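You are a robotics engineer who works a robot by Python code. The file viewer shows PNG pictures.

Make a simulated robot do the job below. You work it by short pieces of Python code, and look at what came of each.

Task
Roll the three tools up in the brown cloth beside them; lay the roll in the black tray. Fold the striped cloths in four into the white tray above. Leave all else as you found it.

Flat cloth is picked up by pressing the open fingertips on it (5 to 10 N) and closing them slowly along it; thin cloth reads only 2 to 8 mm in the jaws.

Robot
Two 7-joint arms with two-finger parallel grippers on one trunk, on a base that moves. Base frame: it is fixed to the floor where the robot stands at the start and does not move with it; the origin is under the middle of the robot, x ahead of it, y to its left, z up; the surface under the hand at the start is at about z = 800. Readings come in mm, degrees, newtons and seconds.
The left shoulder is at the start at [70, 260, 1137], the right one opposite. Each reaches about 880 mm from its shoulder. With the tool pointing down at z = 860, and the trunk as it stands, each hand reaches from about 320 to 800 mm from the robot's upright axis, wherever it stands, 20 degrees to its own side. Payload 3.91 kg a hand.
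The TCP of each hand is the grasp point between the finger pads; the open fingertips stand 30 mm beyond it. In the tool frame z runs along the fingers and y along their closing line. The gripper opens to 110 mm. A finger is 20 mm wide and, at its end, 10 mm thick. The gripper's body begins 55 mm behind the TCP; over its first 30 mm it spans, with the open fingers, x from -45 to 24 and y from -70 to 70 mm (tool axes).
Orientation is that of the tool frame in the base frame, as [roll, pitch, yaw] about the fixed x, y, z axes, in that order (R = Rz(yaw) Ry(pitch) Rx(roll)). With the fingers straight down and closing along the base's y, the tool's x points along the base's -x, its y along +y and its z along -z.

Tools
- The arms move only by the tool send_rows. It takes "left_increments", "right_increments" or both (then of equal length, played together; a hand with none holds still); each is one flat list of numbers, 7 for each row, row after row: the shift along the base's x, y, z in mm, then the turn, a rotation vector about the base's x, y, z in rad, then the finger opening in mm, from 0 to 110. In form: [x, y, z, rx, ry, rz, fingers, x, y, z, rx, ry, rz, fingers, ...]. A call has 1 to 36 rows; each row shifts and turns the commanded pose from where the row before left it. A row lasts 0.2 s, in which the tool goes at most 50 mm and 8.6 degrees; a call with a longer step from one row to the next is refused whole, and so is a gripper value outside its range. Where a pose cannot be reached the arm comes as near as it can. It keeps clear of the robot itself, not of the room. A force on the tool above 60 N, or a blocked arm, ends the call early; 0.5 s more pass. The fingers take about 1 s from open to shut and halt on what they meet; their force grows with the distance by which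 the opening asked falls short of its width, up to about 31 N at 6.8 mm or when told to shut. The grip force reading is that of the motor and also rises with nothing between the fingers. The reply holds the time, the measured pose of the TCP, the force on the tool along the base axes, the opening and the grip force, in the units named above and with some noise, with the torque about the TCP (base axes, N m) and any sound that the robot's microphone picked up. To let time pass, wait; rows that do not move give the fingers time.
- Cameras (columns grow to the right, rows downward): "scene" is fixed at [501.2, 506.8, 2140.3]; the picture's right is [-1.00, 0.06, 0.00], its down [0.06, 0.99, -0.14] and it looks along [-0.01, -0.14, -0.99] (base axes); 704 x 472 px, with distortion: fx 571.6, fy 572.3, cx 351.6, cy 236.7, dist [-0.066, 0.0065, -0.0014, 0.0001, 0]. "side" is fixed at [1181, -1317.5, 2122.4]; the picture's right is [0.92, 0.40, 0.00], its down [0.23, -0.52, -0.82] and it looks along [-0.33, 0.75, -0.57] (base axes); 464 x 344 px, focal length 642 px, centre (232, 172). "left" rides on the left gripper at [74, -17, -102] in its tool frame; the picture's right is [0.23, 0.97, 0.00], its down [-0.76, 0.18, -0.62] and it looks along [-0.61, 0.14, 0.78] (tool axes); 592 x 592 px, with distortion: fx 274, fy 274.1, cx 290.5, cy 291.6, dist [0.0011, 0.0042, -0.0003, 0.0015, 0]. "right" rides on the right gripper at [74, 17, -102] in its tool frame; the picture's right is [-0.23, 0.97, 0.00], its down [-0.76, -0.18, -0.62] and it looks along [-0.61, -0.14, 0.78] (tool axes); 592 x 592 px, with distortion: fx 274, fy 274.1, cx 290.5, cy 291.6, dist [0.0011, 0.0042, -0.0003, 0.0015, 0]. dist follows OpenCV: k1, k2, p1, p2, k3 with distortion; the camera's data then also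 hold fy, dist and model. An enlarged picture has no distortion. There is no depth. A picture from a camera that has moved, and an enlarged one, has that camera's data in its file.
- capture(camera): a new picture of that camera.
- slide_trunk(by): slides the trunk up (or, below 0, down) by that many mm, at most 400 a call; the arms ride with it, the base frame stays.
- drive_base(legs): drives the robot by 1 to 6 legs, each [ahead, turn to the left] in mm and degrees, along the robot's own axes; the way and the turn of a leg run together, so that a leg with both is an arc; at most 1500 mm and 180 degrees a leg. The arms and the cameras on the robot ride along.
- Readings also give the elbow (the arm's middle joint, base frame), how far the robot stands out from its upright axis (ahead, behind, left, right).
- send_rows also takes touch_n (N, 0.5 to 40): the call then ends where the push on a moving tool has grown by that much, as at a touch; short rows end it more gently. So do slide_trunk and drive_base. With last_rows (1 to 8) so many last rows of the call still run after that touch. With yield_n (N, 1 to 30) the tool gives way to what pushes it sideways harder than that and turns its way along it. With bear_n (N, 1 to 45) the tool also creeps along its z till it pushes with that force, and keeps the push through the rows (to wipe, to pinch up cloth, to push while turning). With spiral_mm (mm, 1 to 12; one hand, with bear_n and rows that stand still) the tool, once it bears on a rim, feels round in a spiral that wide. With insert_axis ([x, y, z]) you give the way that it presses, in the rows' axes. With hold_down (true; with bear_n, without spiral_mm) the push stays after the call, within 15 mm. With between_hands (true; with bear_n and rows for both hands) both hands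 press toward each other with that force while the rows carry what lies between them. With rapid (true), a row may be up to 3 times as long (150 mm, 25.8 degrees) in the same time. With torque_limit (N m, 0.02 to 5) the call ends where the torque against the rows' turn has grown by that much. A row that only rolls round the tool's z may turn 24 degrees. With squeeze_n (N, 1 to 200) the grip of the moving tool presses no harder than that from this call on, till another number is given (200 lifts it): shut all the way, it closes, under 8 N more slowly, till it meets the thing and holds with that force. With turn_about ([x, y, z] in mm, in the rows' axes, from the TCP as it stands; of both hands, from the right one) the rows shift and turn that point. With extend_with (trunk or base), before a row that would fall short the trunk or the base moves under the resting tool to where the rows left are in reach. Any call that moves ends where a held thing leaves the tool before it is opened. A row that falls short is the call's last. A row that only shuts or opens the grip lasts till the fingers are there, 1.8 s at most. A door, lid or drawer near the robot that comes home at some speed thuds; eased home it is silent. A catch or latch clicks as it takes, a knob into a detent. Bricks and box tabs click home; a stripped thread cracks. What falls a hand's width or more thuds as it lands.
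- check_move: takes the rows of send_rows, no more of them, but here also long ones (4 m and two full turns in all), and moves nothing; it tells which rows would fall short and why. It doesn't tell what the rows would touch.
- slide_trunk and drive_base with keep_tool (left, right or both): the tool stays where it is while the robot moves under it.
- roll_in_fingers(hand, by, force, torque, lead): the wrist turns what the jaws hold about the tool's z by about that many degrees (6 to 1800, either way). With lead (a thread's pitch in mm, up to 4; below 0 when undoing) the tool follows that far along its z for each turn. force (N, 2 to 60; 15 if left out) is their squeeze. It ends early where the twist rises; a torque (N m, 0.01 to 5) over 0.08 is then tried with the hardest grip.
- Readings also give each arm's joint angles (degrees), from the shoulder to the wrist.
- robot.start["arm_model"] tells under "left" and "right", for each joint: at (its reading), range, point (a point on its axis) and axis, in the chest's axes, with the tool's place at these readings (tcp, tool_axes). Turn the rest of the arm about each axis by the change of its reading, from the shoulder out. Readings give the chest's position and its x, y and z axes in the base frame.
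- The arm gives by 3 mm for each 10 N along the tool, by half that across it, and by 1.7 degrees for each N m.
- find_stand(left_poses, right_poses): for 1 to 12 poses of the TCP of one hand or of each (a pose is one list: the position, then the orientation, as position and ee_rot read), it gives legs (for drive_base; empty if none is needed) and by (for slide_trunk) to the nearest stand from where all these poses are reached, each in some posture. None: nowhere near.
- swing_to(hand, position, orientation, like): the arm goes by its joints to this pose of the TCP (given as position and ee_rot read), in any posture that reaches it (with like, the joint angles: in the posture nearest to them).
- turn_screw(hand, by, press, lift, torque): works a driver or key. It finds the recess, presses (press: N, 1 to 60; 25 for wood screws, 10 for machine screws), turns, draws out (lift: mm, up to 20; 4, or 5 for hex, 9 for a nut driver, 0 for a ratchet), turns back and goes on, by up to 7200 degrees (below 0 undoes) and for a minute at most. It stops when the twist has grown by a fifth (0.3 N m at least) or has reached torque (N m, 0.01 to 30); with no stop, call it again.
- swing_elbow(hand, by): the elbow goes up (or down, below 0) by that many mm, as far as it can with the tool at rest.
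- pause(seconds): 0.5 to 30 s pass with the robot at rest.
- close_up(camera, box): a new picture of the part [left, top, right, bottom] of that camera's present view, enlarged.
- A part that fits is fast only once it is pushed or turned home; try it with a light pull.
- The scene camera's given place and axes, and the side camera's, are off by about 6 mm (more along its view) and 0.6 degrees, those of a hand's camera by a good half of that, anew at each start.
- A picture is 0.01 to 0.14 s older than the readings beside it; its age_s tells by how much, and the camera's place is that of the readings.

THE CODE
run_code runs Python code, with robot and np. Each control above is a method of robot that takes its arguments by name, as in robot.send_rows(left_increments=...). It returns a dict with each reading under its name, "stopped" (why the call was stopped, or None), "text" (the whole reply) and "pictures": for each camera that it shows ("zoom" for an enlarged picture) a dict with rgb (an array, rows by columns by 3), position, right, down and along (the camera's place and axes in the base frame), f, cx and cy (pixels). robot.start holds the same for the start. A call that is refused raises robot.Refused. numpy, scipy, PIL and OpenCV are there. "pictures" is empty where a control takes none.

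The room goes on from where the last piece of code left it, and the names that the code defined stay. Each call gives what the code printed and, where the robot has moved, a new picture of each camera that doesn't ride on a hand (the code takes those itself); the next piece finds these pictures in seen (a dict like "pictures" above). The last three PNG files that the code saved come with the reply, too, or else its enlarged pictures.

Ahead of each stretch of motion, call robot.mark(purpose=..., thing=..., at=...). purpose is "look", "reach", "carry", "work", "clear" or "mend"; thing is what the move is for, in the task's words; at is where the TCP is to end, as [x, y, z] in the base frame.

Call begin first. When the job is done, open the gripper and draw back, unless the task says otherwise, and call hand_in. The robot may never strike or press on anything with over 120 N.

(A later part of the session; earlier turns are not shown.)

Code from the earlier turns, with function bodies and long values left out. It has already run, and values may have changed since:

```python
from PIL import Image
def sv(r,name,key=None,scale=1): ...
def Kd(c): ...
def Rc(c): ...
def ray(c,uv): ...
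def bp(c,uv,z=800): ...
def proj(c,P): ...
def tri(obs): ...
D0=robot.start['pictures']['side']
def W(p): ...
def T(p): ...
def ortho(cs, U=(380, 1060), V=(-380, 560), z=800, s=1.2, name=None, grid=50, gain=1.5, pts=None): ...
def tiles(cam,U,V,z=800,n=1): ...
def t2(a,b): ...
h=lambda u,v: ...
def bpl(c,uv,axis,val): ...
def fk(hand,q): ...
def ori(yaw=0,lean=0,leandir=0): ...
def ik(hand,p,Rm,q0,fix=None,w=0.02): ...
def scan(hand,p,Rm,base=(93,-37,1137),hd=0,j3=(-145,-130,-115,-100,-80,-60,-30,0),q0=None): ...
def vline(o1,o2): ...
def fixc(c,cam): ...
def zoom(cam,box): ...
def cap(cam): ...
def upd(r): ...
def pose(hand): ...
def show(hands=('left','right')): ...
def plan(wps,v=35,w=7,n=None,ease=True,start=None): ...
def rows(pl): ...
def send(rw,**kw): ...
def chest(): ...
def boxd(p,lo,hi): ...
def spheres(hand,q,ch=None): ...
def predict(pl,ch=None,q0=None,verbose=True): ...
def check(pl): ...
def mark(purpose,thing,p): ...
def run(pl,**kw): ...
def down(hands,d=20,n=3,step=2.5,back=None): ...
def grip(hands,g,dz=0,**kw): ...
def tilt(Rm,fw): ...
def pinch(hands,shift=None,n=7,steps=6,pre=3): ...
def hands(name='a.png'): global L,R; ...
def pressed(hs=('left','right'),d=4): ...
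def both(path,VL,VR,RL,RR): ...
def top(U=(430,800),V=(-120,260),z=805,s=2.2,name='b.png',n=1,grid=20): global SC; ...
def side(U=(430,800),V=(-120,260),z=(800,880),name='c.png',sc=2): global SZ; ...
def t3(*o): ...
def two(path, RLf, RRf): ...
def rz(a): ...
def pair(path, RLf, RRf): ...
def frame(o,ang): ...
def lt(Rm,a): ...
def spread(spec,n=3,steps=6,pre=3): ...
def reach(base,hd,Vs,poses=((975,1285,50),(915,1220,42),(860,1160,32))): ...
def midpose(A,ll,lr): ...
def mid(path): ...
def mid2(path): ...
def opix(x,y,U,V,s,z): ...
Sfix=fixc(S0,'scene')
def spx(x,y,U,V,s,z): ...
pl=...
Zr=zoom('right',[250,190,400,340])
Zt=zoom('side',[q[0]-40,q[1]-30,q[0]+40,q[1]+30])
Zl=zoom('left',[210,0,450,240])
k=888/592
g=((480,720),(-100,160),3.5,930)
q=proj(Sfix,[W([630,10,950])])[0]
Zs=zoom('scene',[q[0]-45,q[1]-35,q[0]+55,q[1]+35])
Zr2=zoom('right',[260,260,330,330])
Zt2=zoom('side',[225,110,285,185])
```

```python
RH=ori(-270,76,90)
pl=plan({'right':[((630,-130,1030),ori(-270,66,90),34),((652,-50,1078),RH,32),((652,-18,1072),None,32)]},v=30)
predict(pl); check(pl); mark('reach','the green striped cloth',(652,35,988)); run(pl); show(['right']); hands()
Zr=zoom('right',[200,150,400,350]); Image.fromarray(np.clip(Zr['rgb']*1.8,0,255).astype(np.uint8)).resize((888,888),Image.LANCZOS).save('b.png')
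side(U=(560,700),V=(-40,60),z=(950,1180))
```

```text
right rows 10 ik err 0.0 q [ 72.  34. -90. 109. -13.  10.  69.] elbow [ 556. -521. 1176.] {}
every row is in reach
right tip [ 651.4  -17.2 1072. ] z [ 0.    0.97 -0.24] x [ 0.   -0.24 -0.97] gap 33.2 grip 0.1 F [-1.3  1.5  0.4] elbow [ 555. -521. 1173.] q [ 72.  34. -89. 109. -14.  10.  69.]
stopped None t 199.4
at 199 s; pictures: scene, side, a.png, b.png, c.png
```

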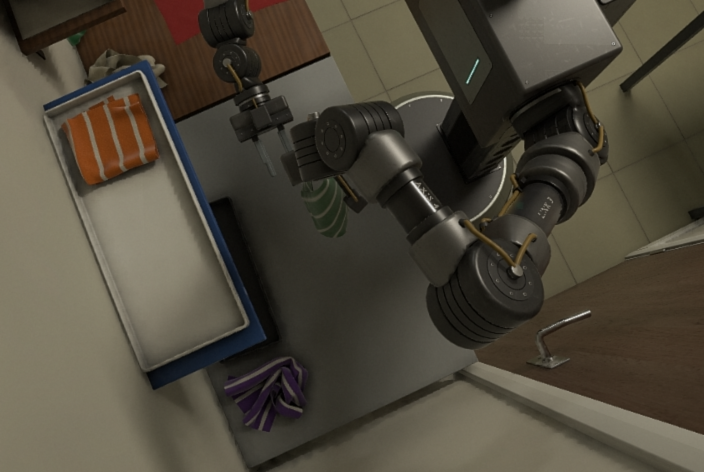

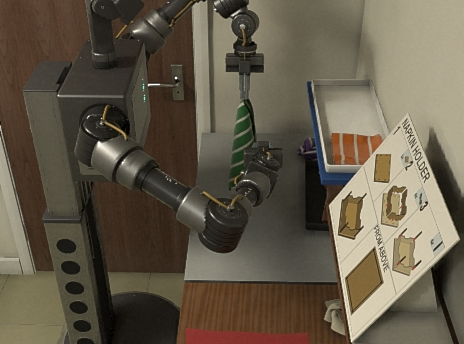

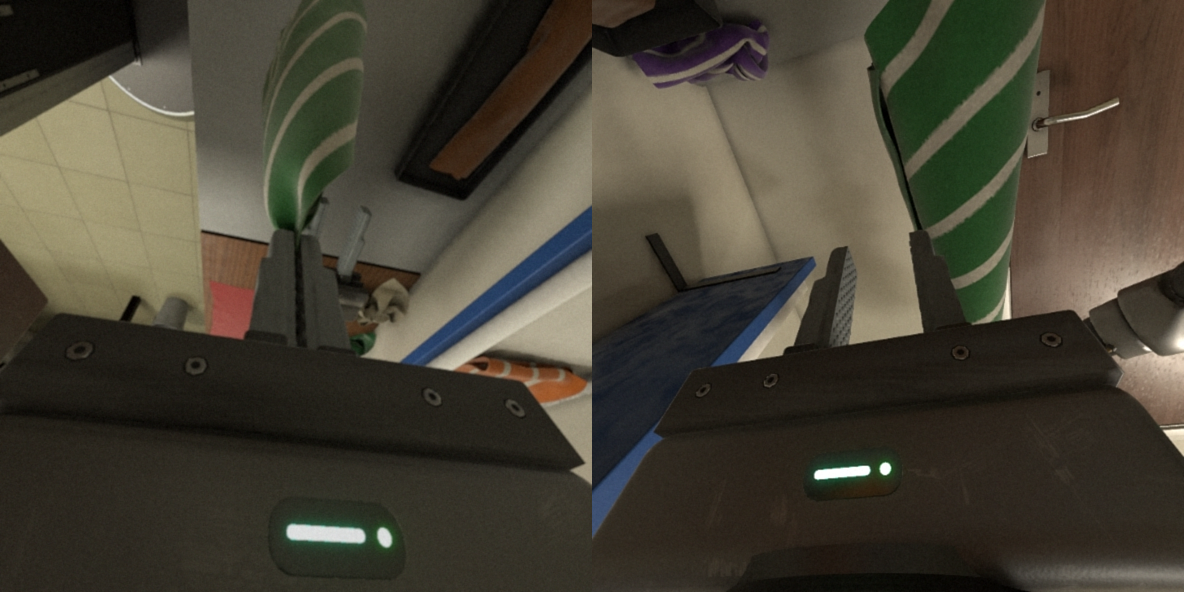

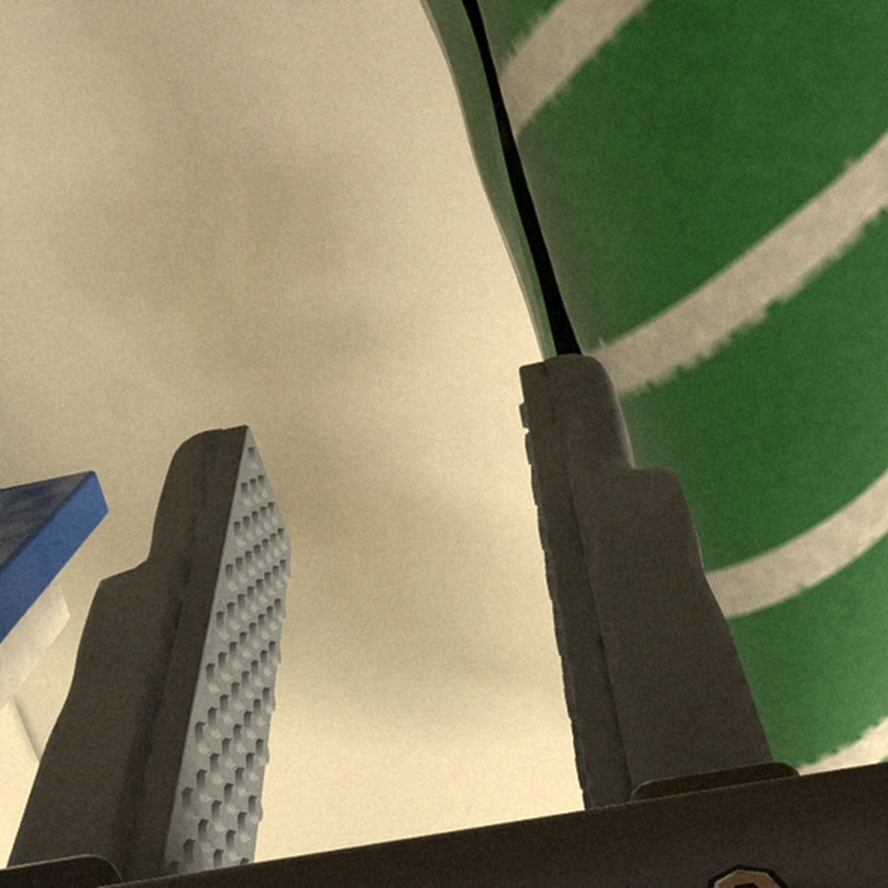

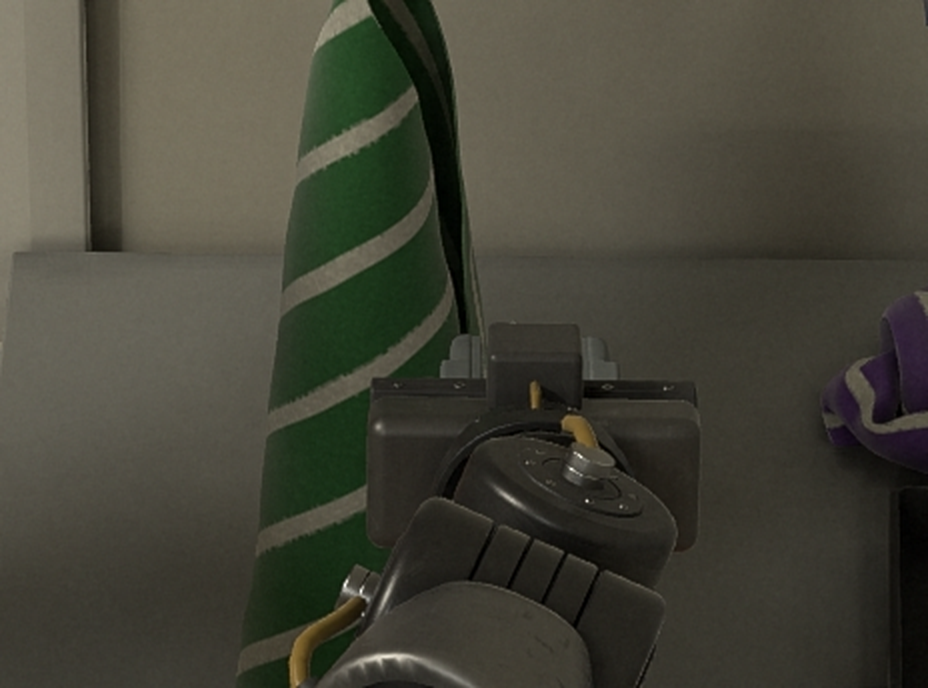

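```python
pl=plan({'right':[((641,-5,1078),None,32),((639,30,1078),None,32),((640,64,1072),None,32)]},v=12)
predict(pl); run(pl); show(['right']); hands()
Zr=zoom('right',[180,120,420,360]); Image.fromarray(np.clip(Zr['rgb']*1.8,0,255).astype(np.uint8)).resize((888,888),Image.LANCZOS).save('b.png')
top(U=(520,720),V=(-60,140),z=1070,s=4,name='c.png')
```

```text
right rows 9 ik err 0.0 q [ 71.  23. -89. 106. -14.   2.  70.] elbow [ 583. -452. 1160.] {}
right tip [ 639.9   63.8 1071.6] z [-0.    0.97 -0.24] x [ 0.   -0.24 -0.97] gap 33.2 grip 0.0 F [-1.1  1.5  0. ] elbow [ 582. -452. 1161.] q [ 71.  23. -90. 106. -13.   2.  70.]
stopped None t 201.5
at 202 s; pictures: scene, side, a.png, b.png, c.png
```

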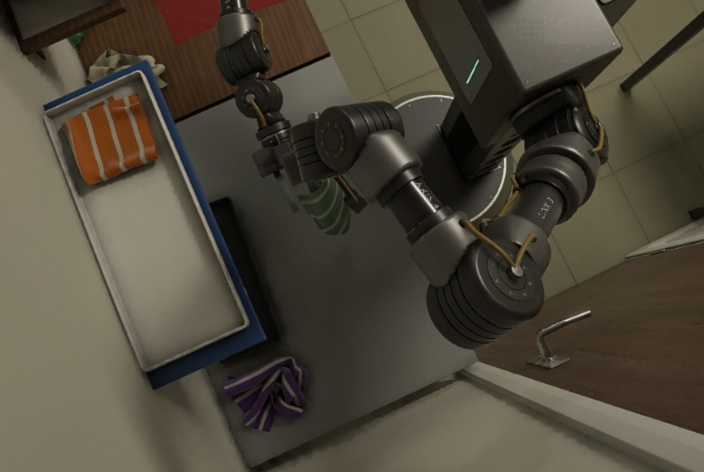

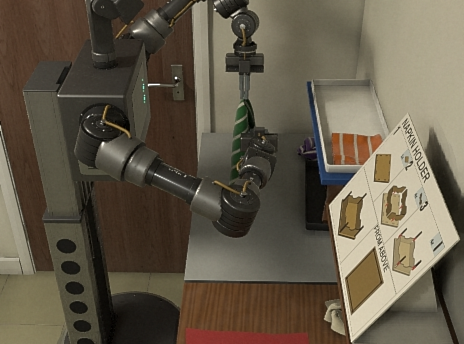

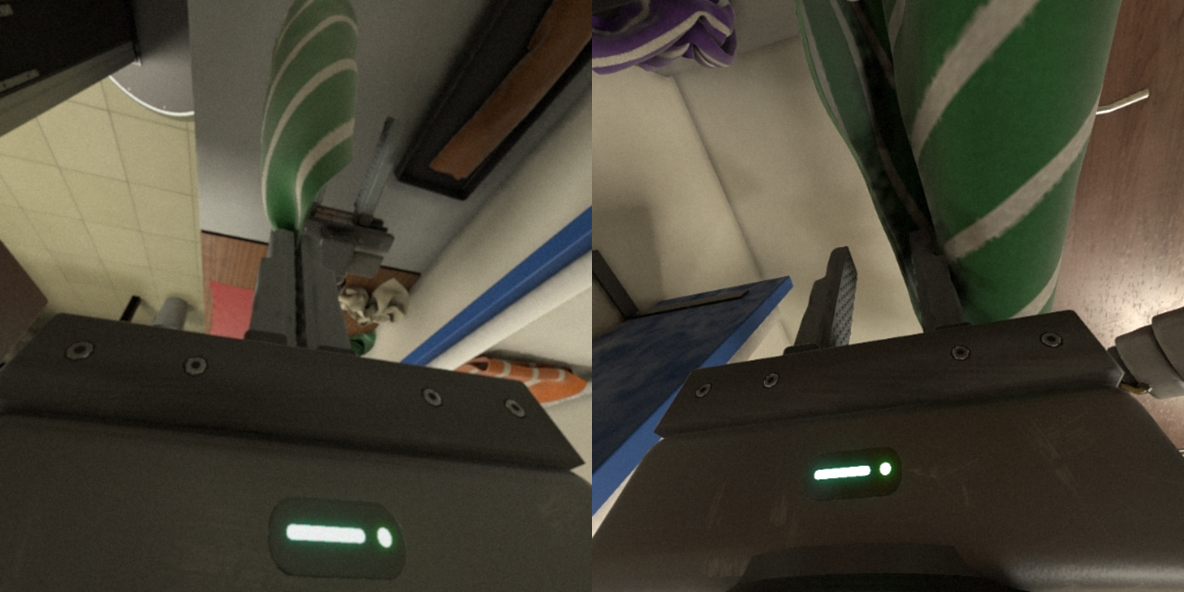

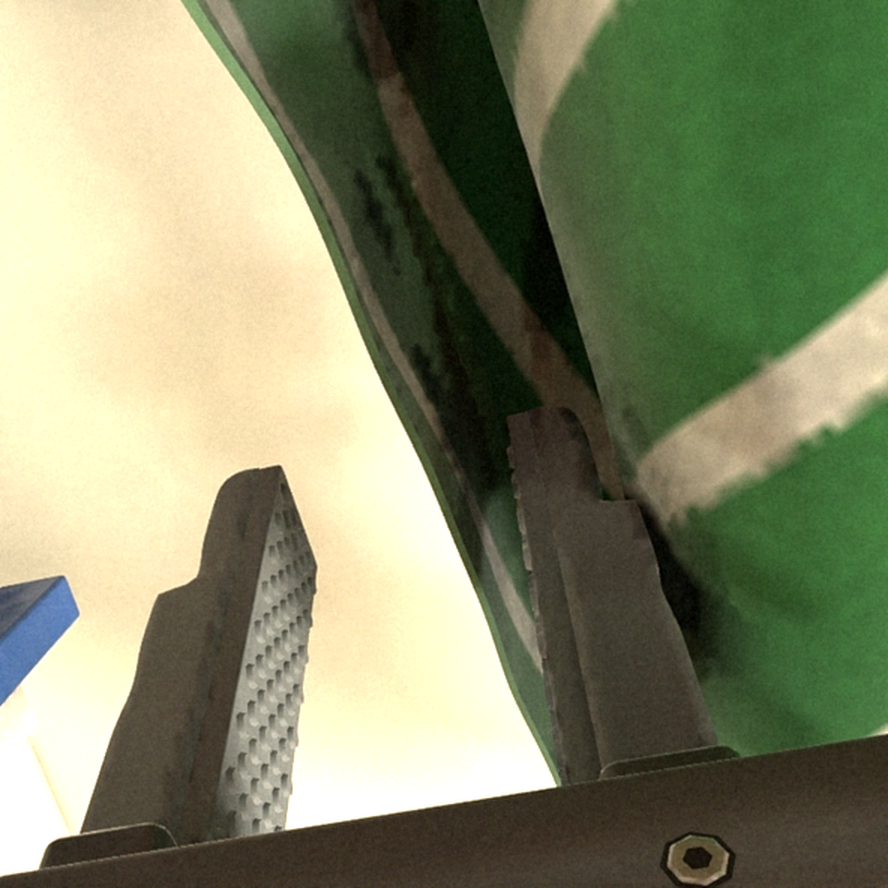

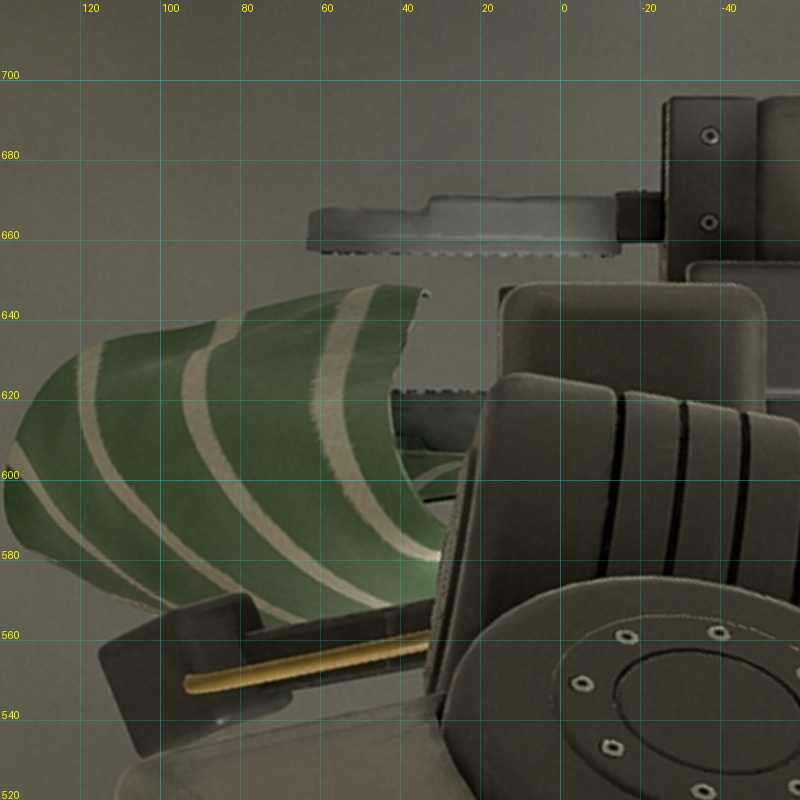

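```python
run(plan({'right':[((645,52,1030),None,32),((649,38,986),None,30)]},v=14)); show(['right']); hands()
Zr=zoom('right',[180,120,420,360]); Image.fromarray(np.clip(Zr['rgb']*1.8,0,255).astype(np.uint8)).resize((888,888),Image.LANCZOS).save('b.png')
top(U=(560,720),V=(-60,120),z=986,s=4.4,name='c.png')
```

```text
right tip [649.3  37.7 986. ] z [-0.    0.97 -0.24] x [ 0.   -0.24 -0.97] gap 30.2 grip 0.1 F [-1.2  1.5  0.2] elbow [ 560. -463. 1118.] q [ 64.  25. -93.  98.  -9.  10.  60.]
stopped None t 204.3
at 204 s; pictures: scene, side, a.png, b.png, c.png
```

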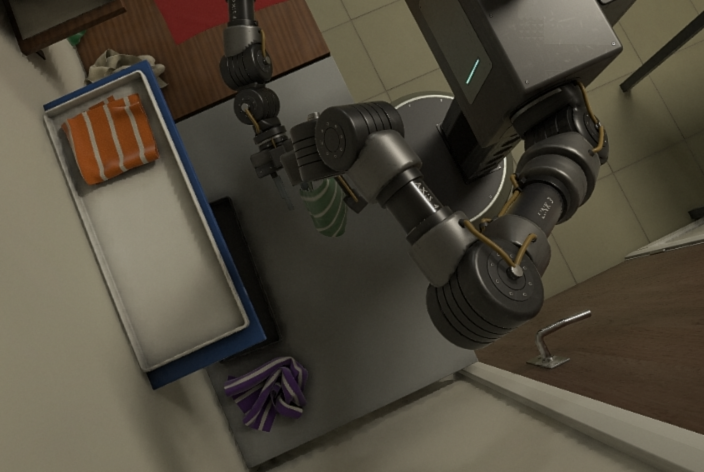

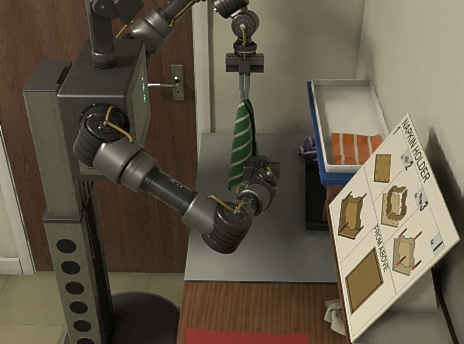

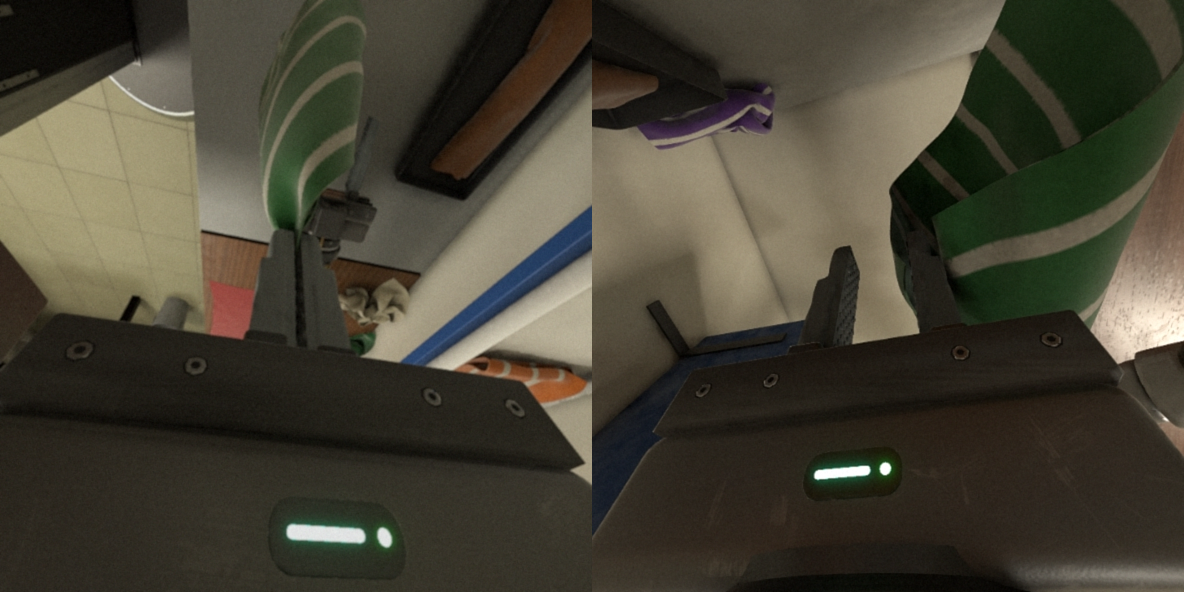

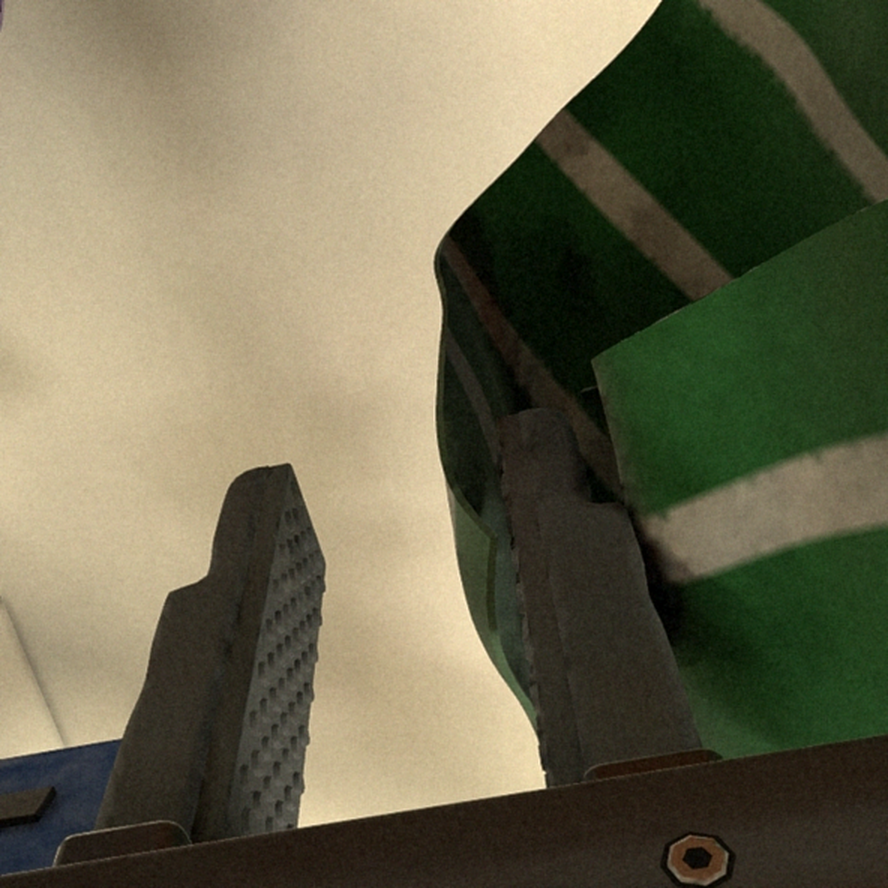

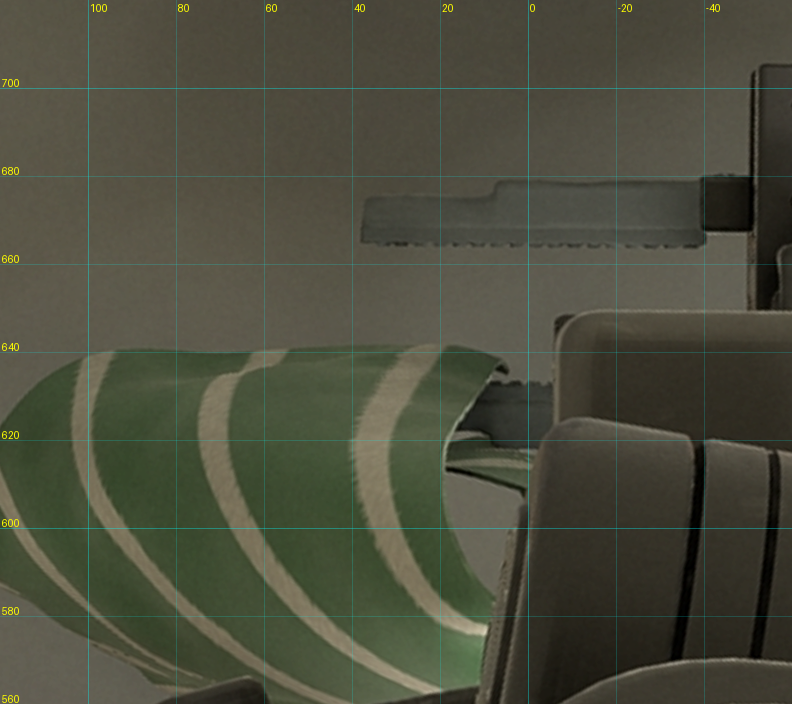

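```python
c=bpl(Zr,(493/k,535/k),1,5); print(c, bpl(Zr,(437/k,420/k),0,641))
tip=np.array([646,26,c[2]+8]); print(tip)
mark('work','the green striped cloth',tip)
run(plan({'right':[(tip,None,22)]},n=2,ease=False)); grip(['right'],0); show(['right']); hands()
```

```text
[636.83024056   5.         985.15278089] [641.          12.58261313 972.27211573]
[646.          26.         993.15278089]
right tip [646.2  26.1 993.2] z [-0.    0.97 -0.24] x [ 0.   -0.24 -0.97] gap 1.8 grip 31.2 F [-1.3  1.8  0.3] elbow [ 557. -475. 1122.] q [ 64.  27. -93. 100. -10.   9.  61.]
stopped None t 205.8
at 206 s; pictures: scene, side, a.png
```

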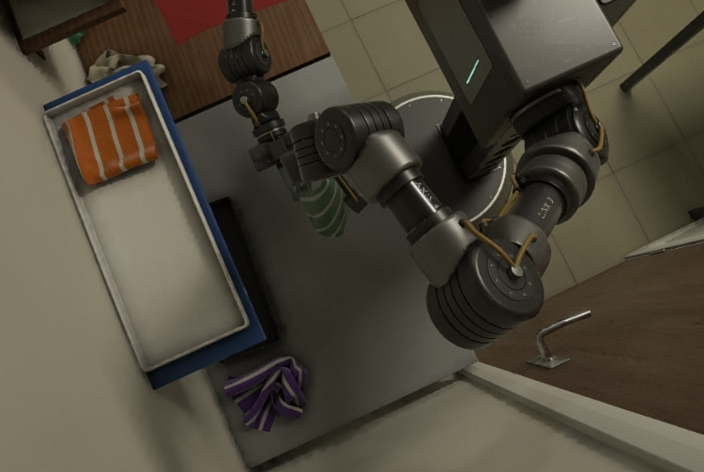

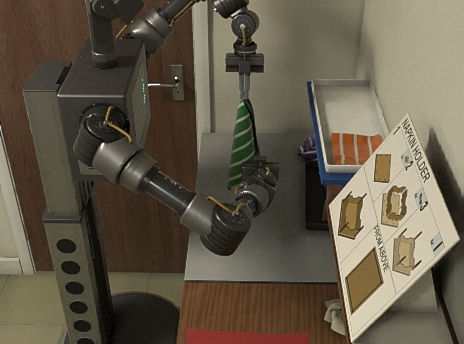

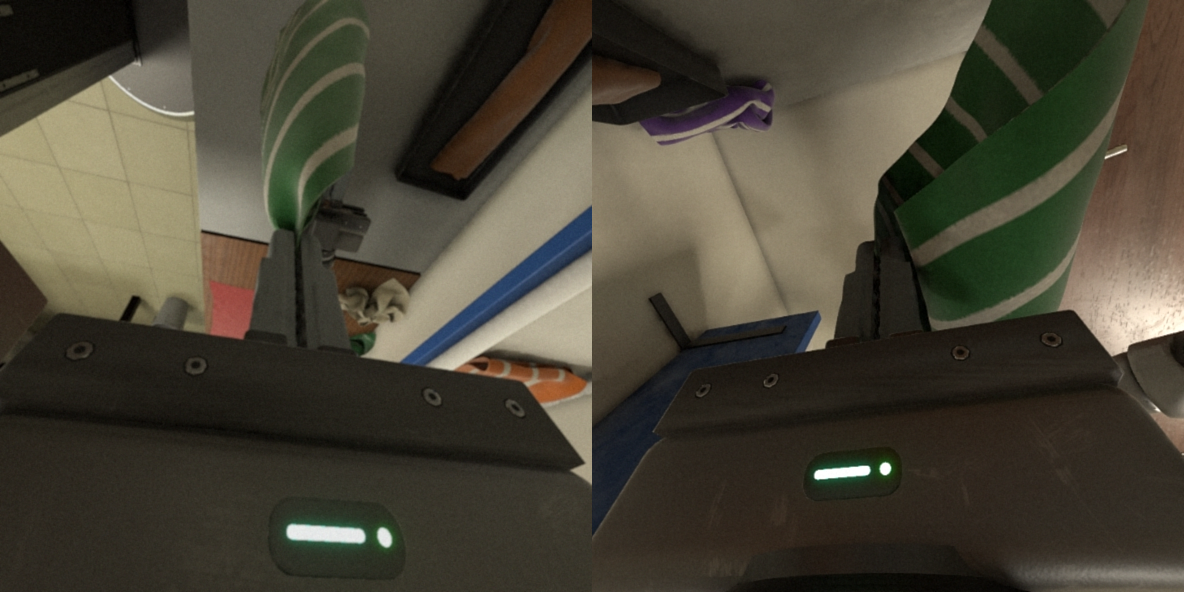

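```python
pl=plan({'left':[((582,40,1190),ori(-95,10,-90),0),((560,48,1145),ori(-105,8,-90),0),((540,50,1100),ori(-110,8,-90),0)],
         'right':[((632,-60,1012),ori(-270,55,90),0),((585,-132,1042),ori(-270,30,90),0),((540,-160,1100),ori(-270,6,90),0)]},v=22,w=6)
predict(pl); check(pl); mark('work','the green striped cloth',(540,-160,1100)); run(pl); show(); hands(); side(U=(460,640),V=(-220,100),z=(800,1120)); top(U=(440,660),V=(-300,130),z=850,s=2.5)
```

```text
left rows 14 ik err 0.0 q [ 122.   25. -105.  136.  -61.   17.   92.] elbow [ 537.  322. 1459.] {}
right rows 14 ik err 0.0 q [118.  18. -98. 133. -67.  17. 118.] elbow [ 569. -423. 1447.] {}
 arm-arm (123, 'body', 'body', 13)
every row is in reach
left tip [ 539.7   50.1 1099.5] z [ 0.   -0.14 -0.99] x [ 0.35  0.93 -0.14] gap 1.8 grip 31.1 F [-0.2 -0.7 -0.2] elbow [ 536.  324. 1456.] q [ 122.   26. -104.  136.  -61.   17.   92.]
right tip [ 540.1 -160.  1100.1] z [-0.   0.1 -1. ] x [-0.  -1.  -0.1] gap 1.8 grip 31.2 F [-0.4  1.  -0.2] elbow [ 567. -423. 1450.] q [119.  18. -99. 132. -66.  18. 118.]
stopped None t 210.0
at 211 s; pictures: scene, side, a.png, c.png, b.png
```

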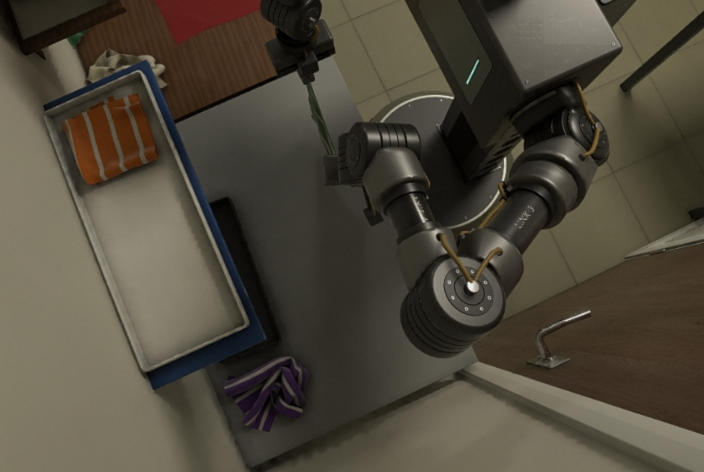

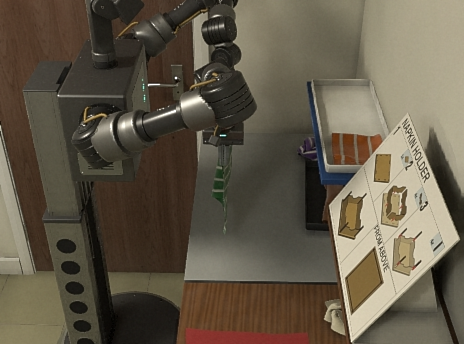

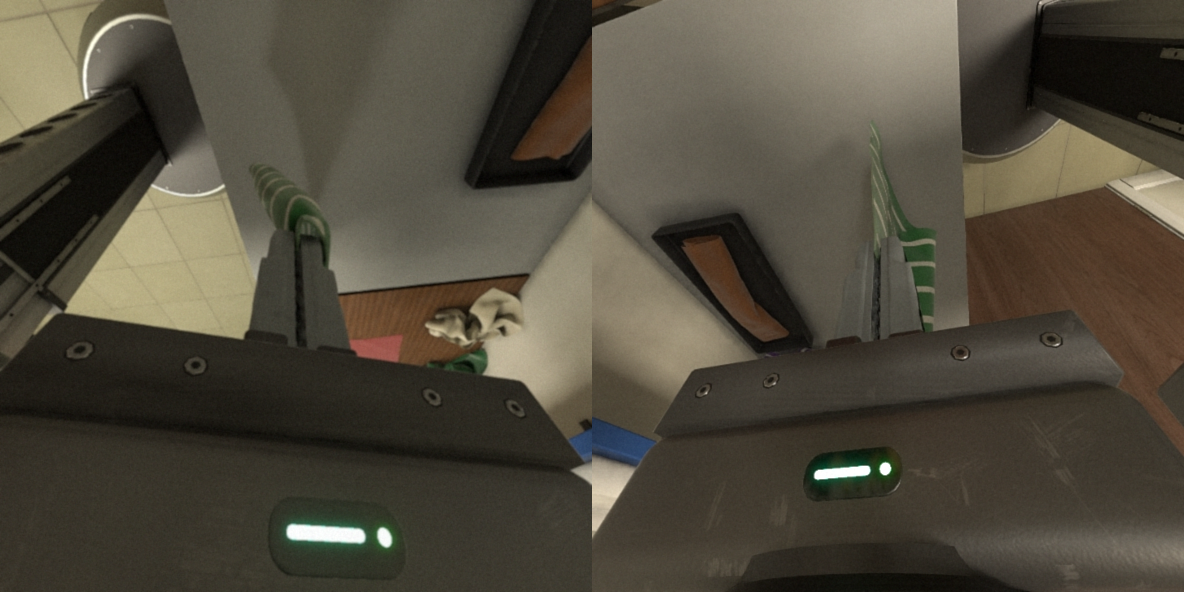

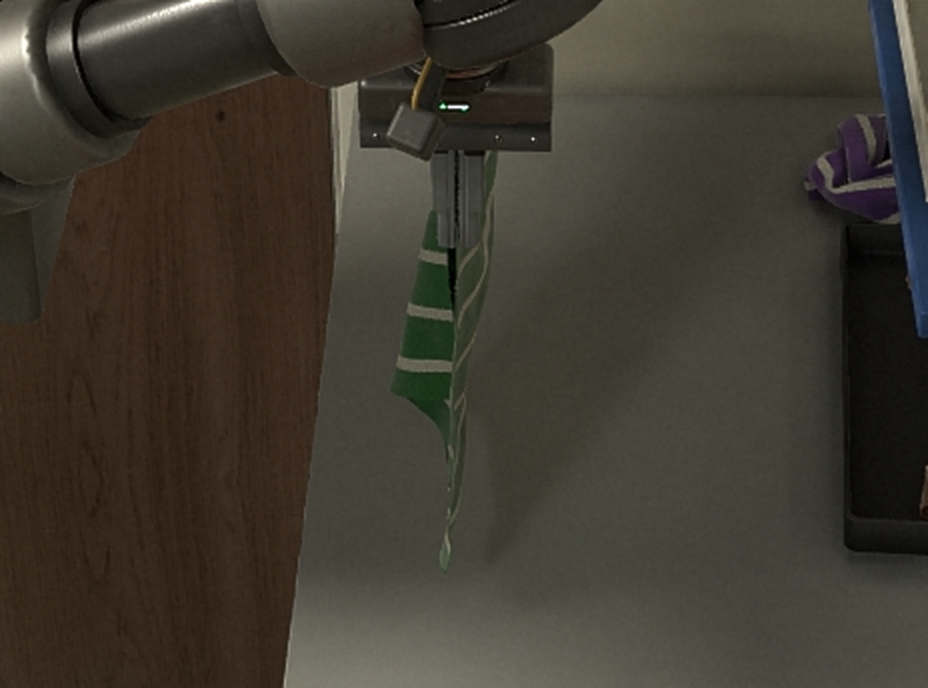

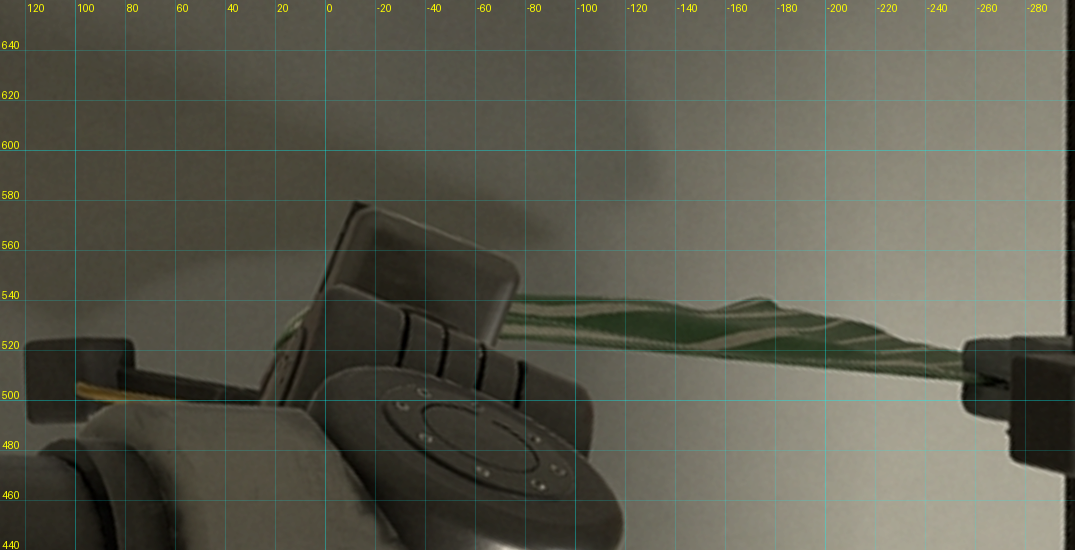

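```python
pl=plan({'left':[((525,45,1092),ori(-180,4,-90),0),((510,42,1085),ori(-255,4,-90),0)],
         'right':[((525,-170,1092),ori(-270,6,90),0),((510,-178,1085),None,0)]},v=22,w=8.2)
predict(pl); check(pl); run(pl); show(); hands(); side(U=(440,620),V=(-220,100),z=(800,1120)); top(U=(420,620),V=(-300,130),z=850,s=2.5)
```

```text
left rows 20 ik err 0.0 q [ 119.   20. -101.  140.  -65.   15.  -44.] elbow [ 554.  287. 1452.] {}
right rows 20 ik err 0.0 q [118.  20. -99. 141. -65.  14. 124.] elbow [ 568. -431. 1444.] {}
 arm-arm (102, 'cam', 'body', 19)
every row is in reach
left tip [ 511.1   41.9 1085.5] z [ 0.01 -0.08 -1.  ] x [ 0.26 -0.96  0.07] gap 1.8 grip 31.5 F [-0.3 -0.1 -0.1] elbow [ 554.  287. 1453.] q [ 120.   20. -101.  140.  -64.   14.  -44.]
right tip [ 509.7 -178.  1085.1] z [ 0.    0.11 -0.99] x [-0.   -0.99 -0.11] gap 1.8 grip 30.8 F [-0.3  0.3 -0.1] elbow [ 569. -433. 1443.] q [118.  20. -98. 141. -65.  14. 124.]
stopped None t 217.2
at 218 s; pictures: scene, side, a.png, c.png, b.png
```

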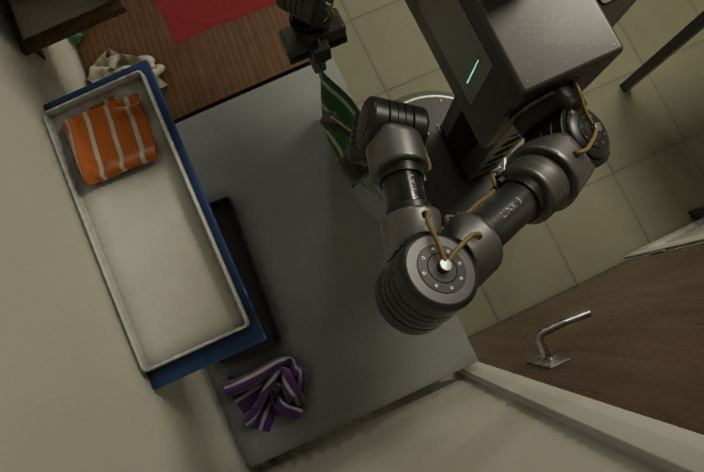

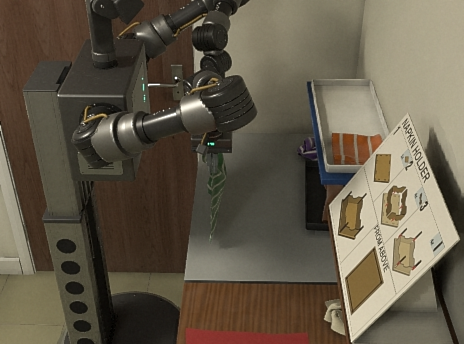

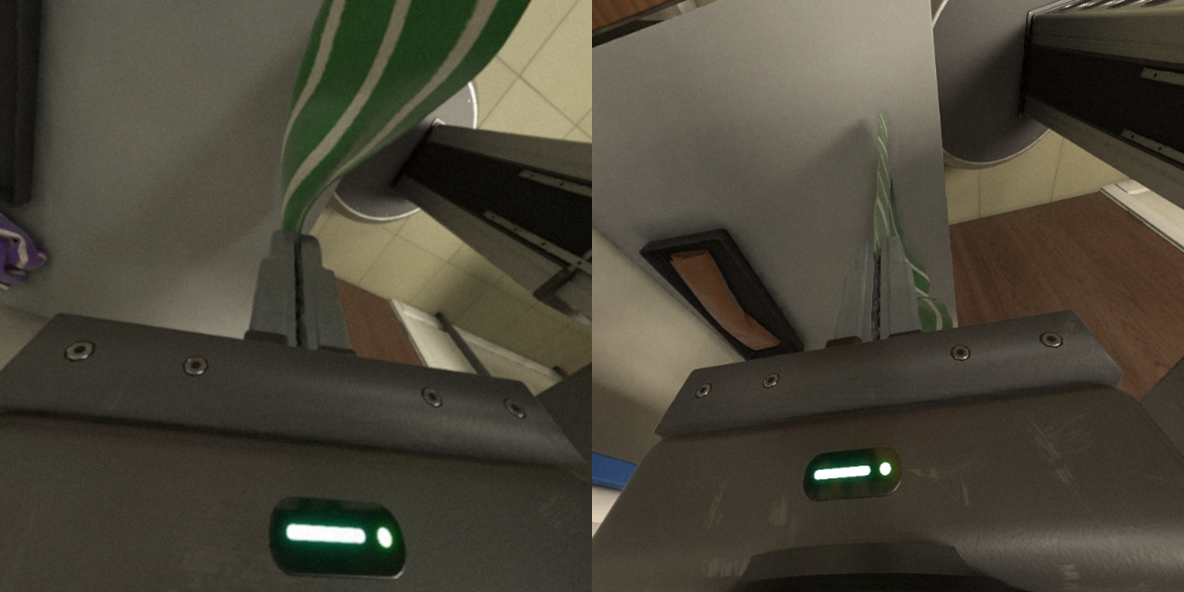

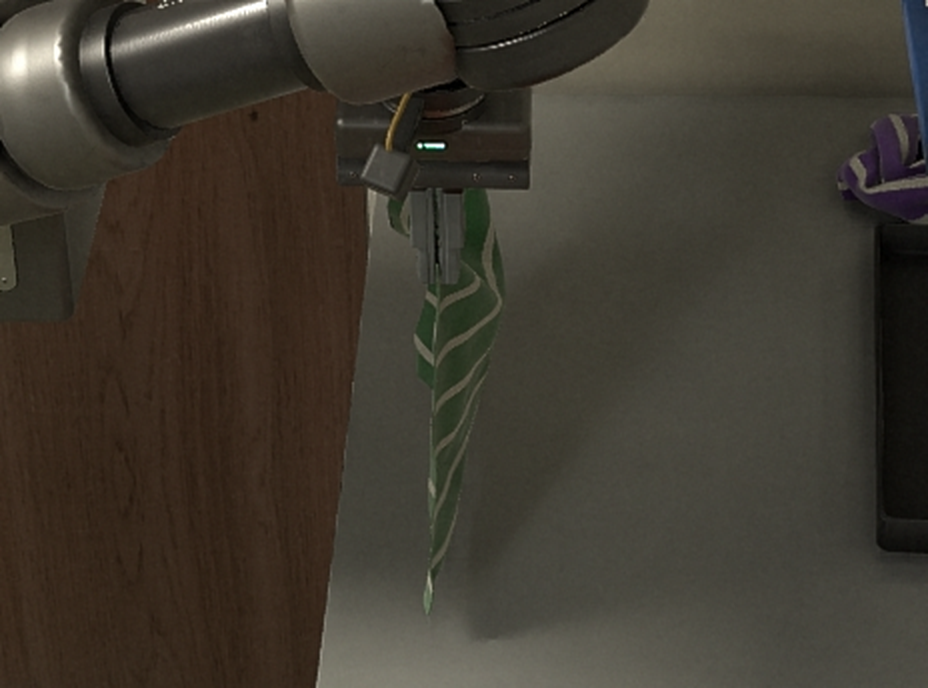

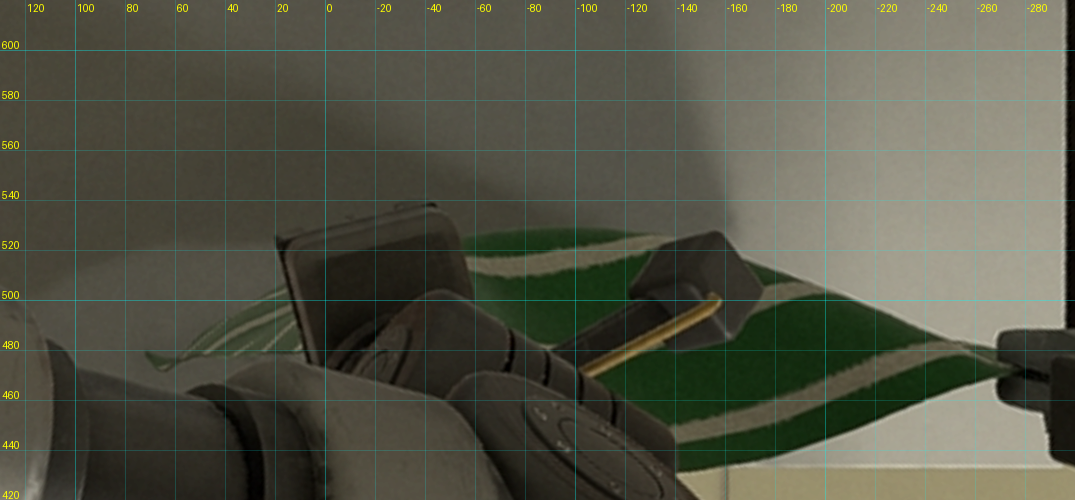

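```python
def stretch(d=40,n=1.5,ang=0):
    e=W(rz(ang)@np.array([0,2.,0])); k=int(d/4)
    return send({'left_increments':[list(e)+[0,0,0,0]]*k,'right_increments':[list(-e)+[0,0,0,0]]*k},touch_n=n)
stretch(48); show(); print(np.linalg.norm(pose('left')[0]-pose('right')[0])); hands(); side(U=(440,620),V=(-220,100),z=(800,1120)); top(U=(420,620),V=(-300,130),z=850,s=2.5)
```

```text
STOP: stopped in row 11 (right hand): the force on the tool changed by as much as was asked; the commanded pose now lies on the row's line, as far along as the tool got
left tip [ 511.6   59.7 1085. ] z [ 0.01 -0.08 -1.  ] x [ 0.26 -0.96  0.08] gap 1.8 grip 31.1 F [-0.1 -2.1 -0.1] elbow [ 548.  308. 1450.] q [ 119.   23. -102.  142.  -65.   14.  -45.]
right tip [ 509.1 -195.9 1084.8] z [ 0.    0.11 -0.99] x [-0.   -0.99 -0.11] gap 1.8 grip 30.9 F [-0.1  2.3 -0.2] elbow [ 563. -453. 1440.] q [118.  23. -99. 143. -66.  14. 123.]
stopped stopped in row 11 (right hand): the force on the tool changed by as much as was asked; the commanded pose now lies on the row's line, as far along as the tool got t 220.5
255.65940434929055
at 222 s; pictures: scene, side, a.png, c.png, b.png
```

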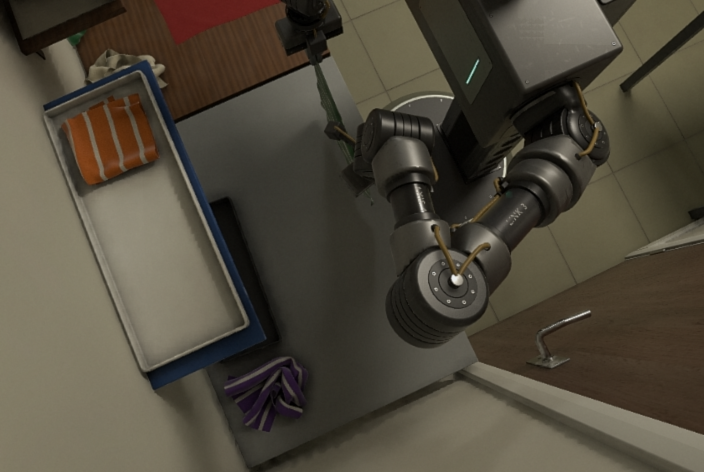

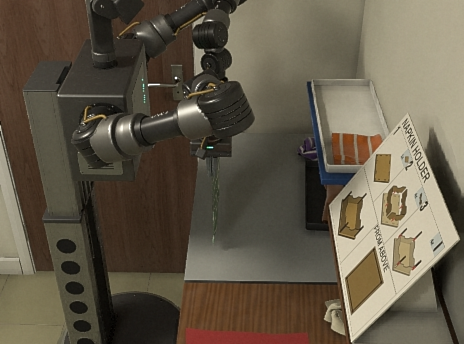

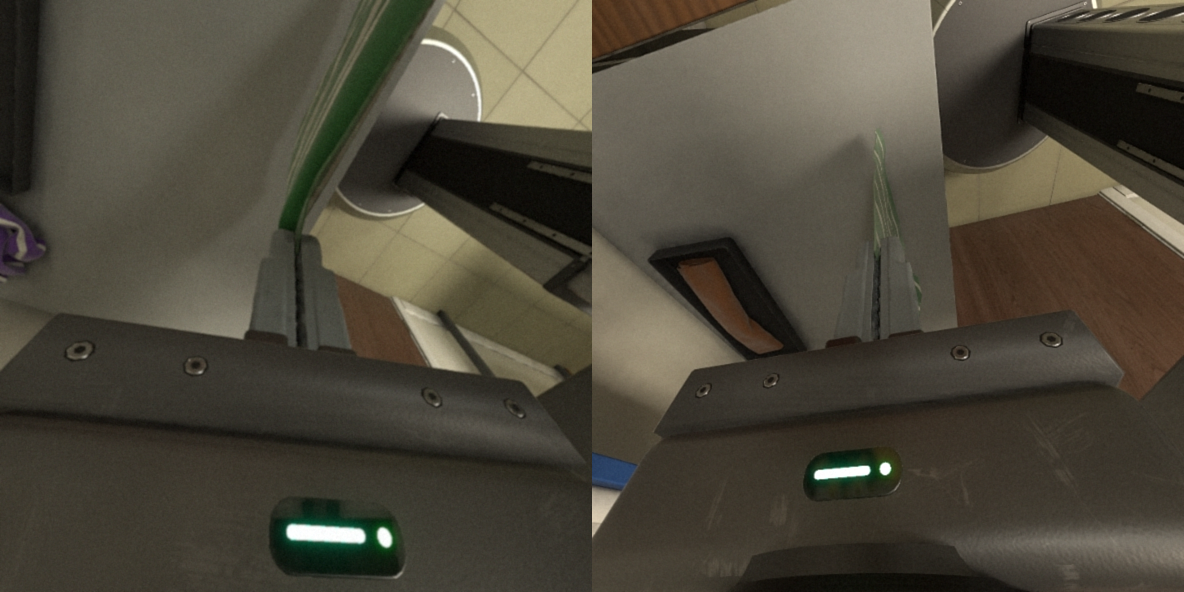

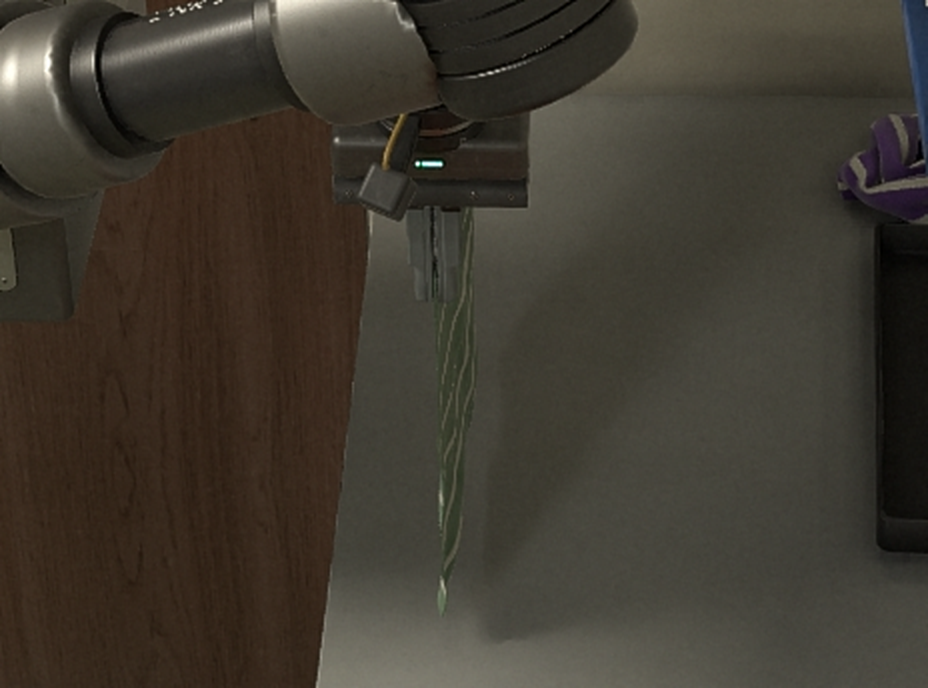

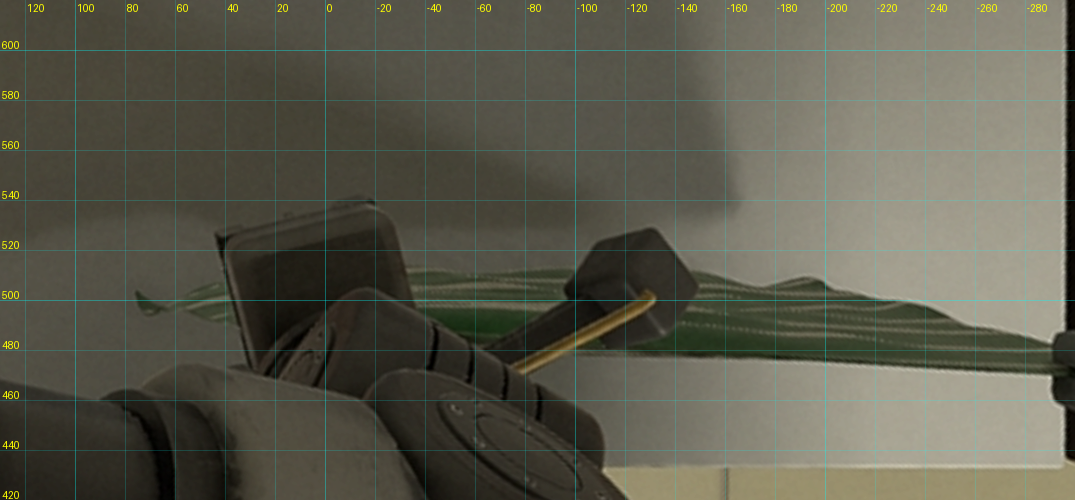

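```python
RLg=ori(-265,4,-90); RRg=ori(-270,6,90); A0=30; e1=rz(A0)@np.array([1.,0,0]); o=np.array([530,-112,0.])
path=[(520,-90,1083,255,15,0,0)]+[tuple((o+d*e1)[:2])+(z,255,A0,a,0) for d,z,a in((0,1070,0),(25,1044,2),(90,985,8),(150,932,14),(182,908,18))]
pl=plan(pair(path,RLg,RRg),v=22,w=6)
predict(pl); check(pl)
```

```text
left rows 18 ik err 0.4 q [ 109.    3. -142.  124.  -48.  -23.  -35.] elbow [ 599.  186. 1380.] {}
right rows 18 ik err 0.0 q [  92.   15. -114.   91.  -50.   -7.   45.] elbow [ 614. -406. 1280.] {'shelf': (31, 'j5', 18), 'wfront': (35, 'j5', 18), 'wright': (49, 'j5', 18)}
 arm-arm (127, 'cam', 'body', 4)
every row is in reach
at 222 s; pictures: scene, side
```

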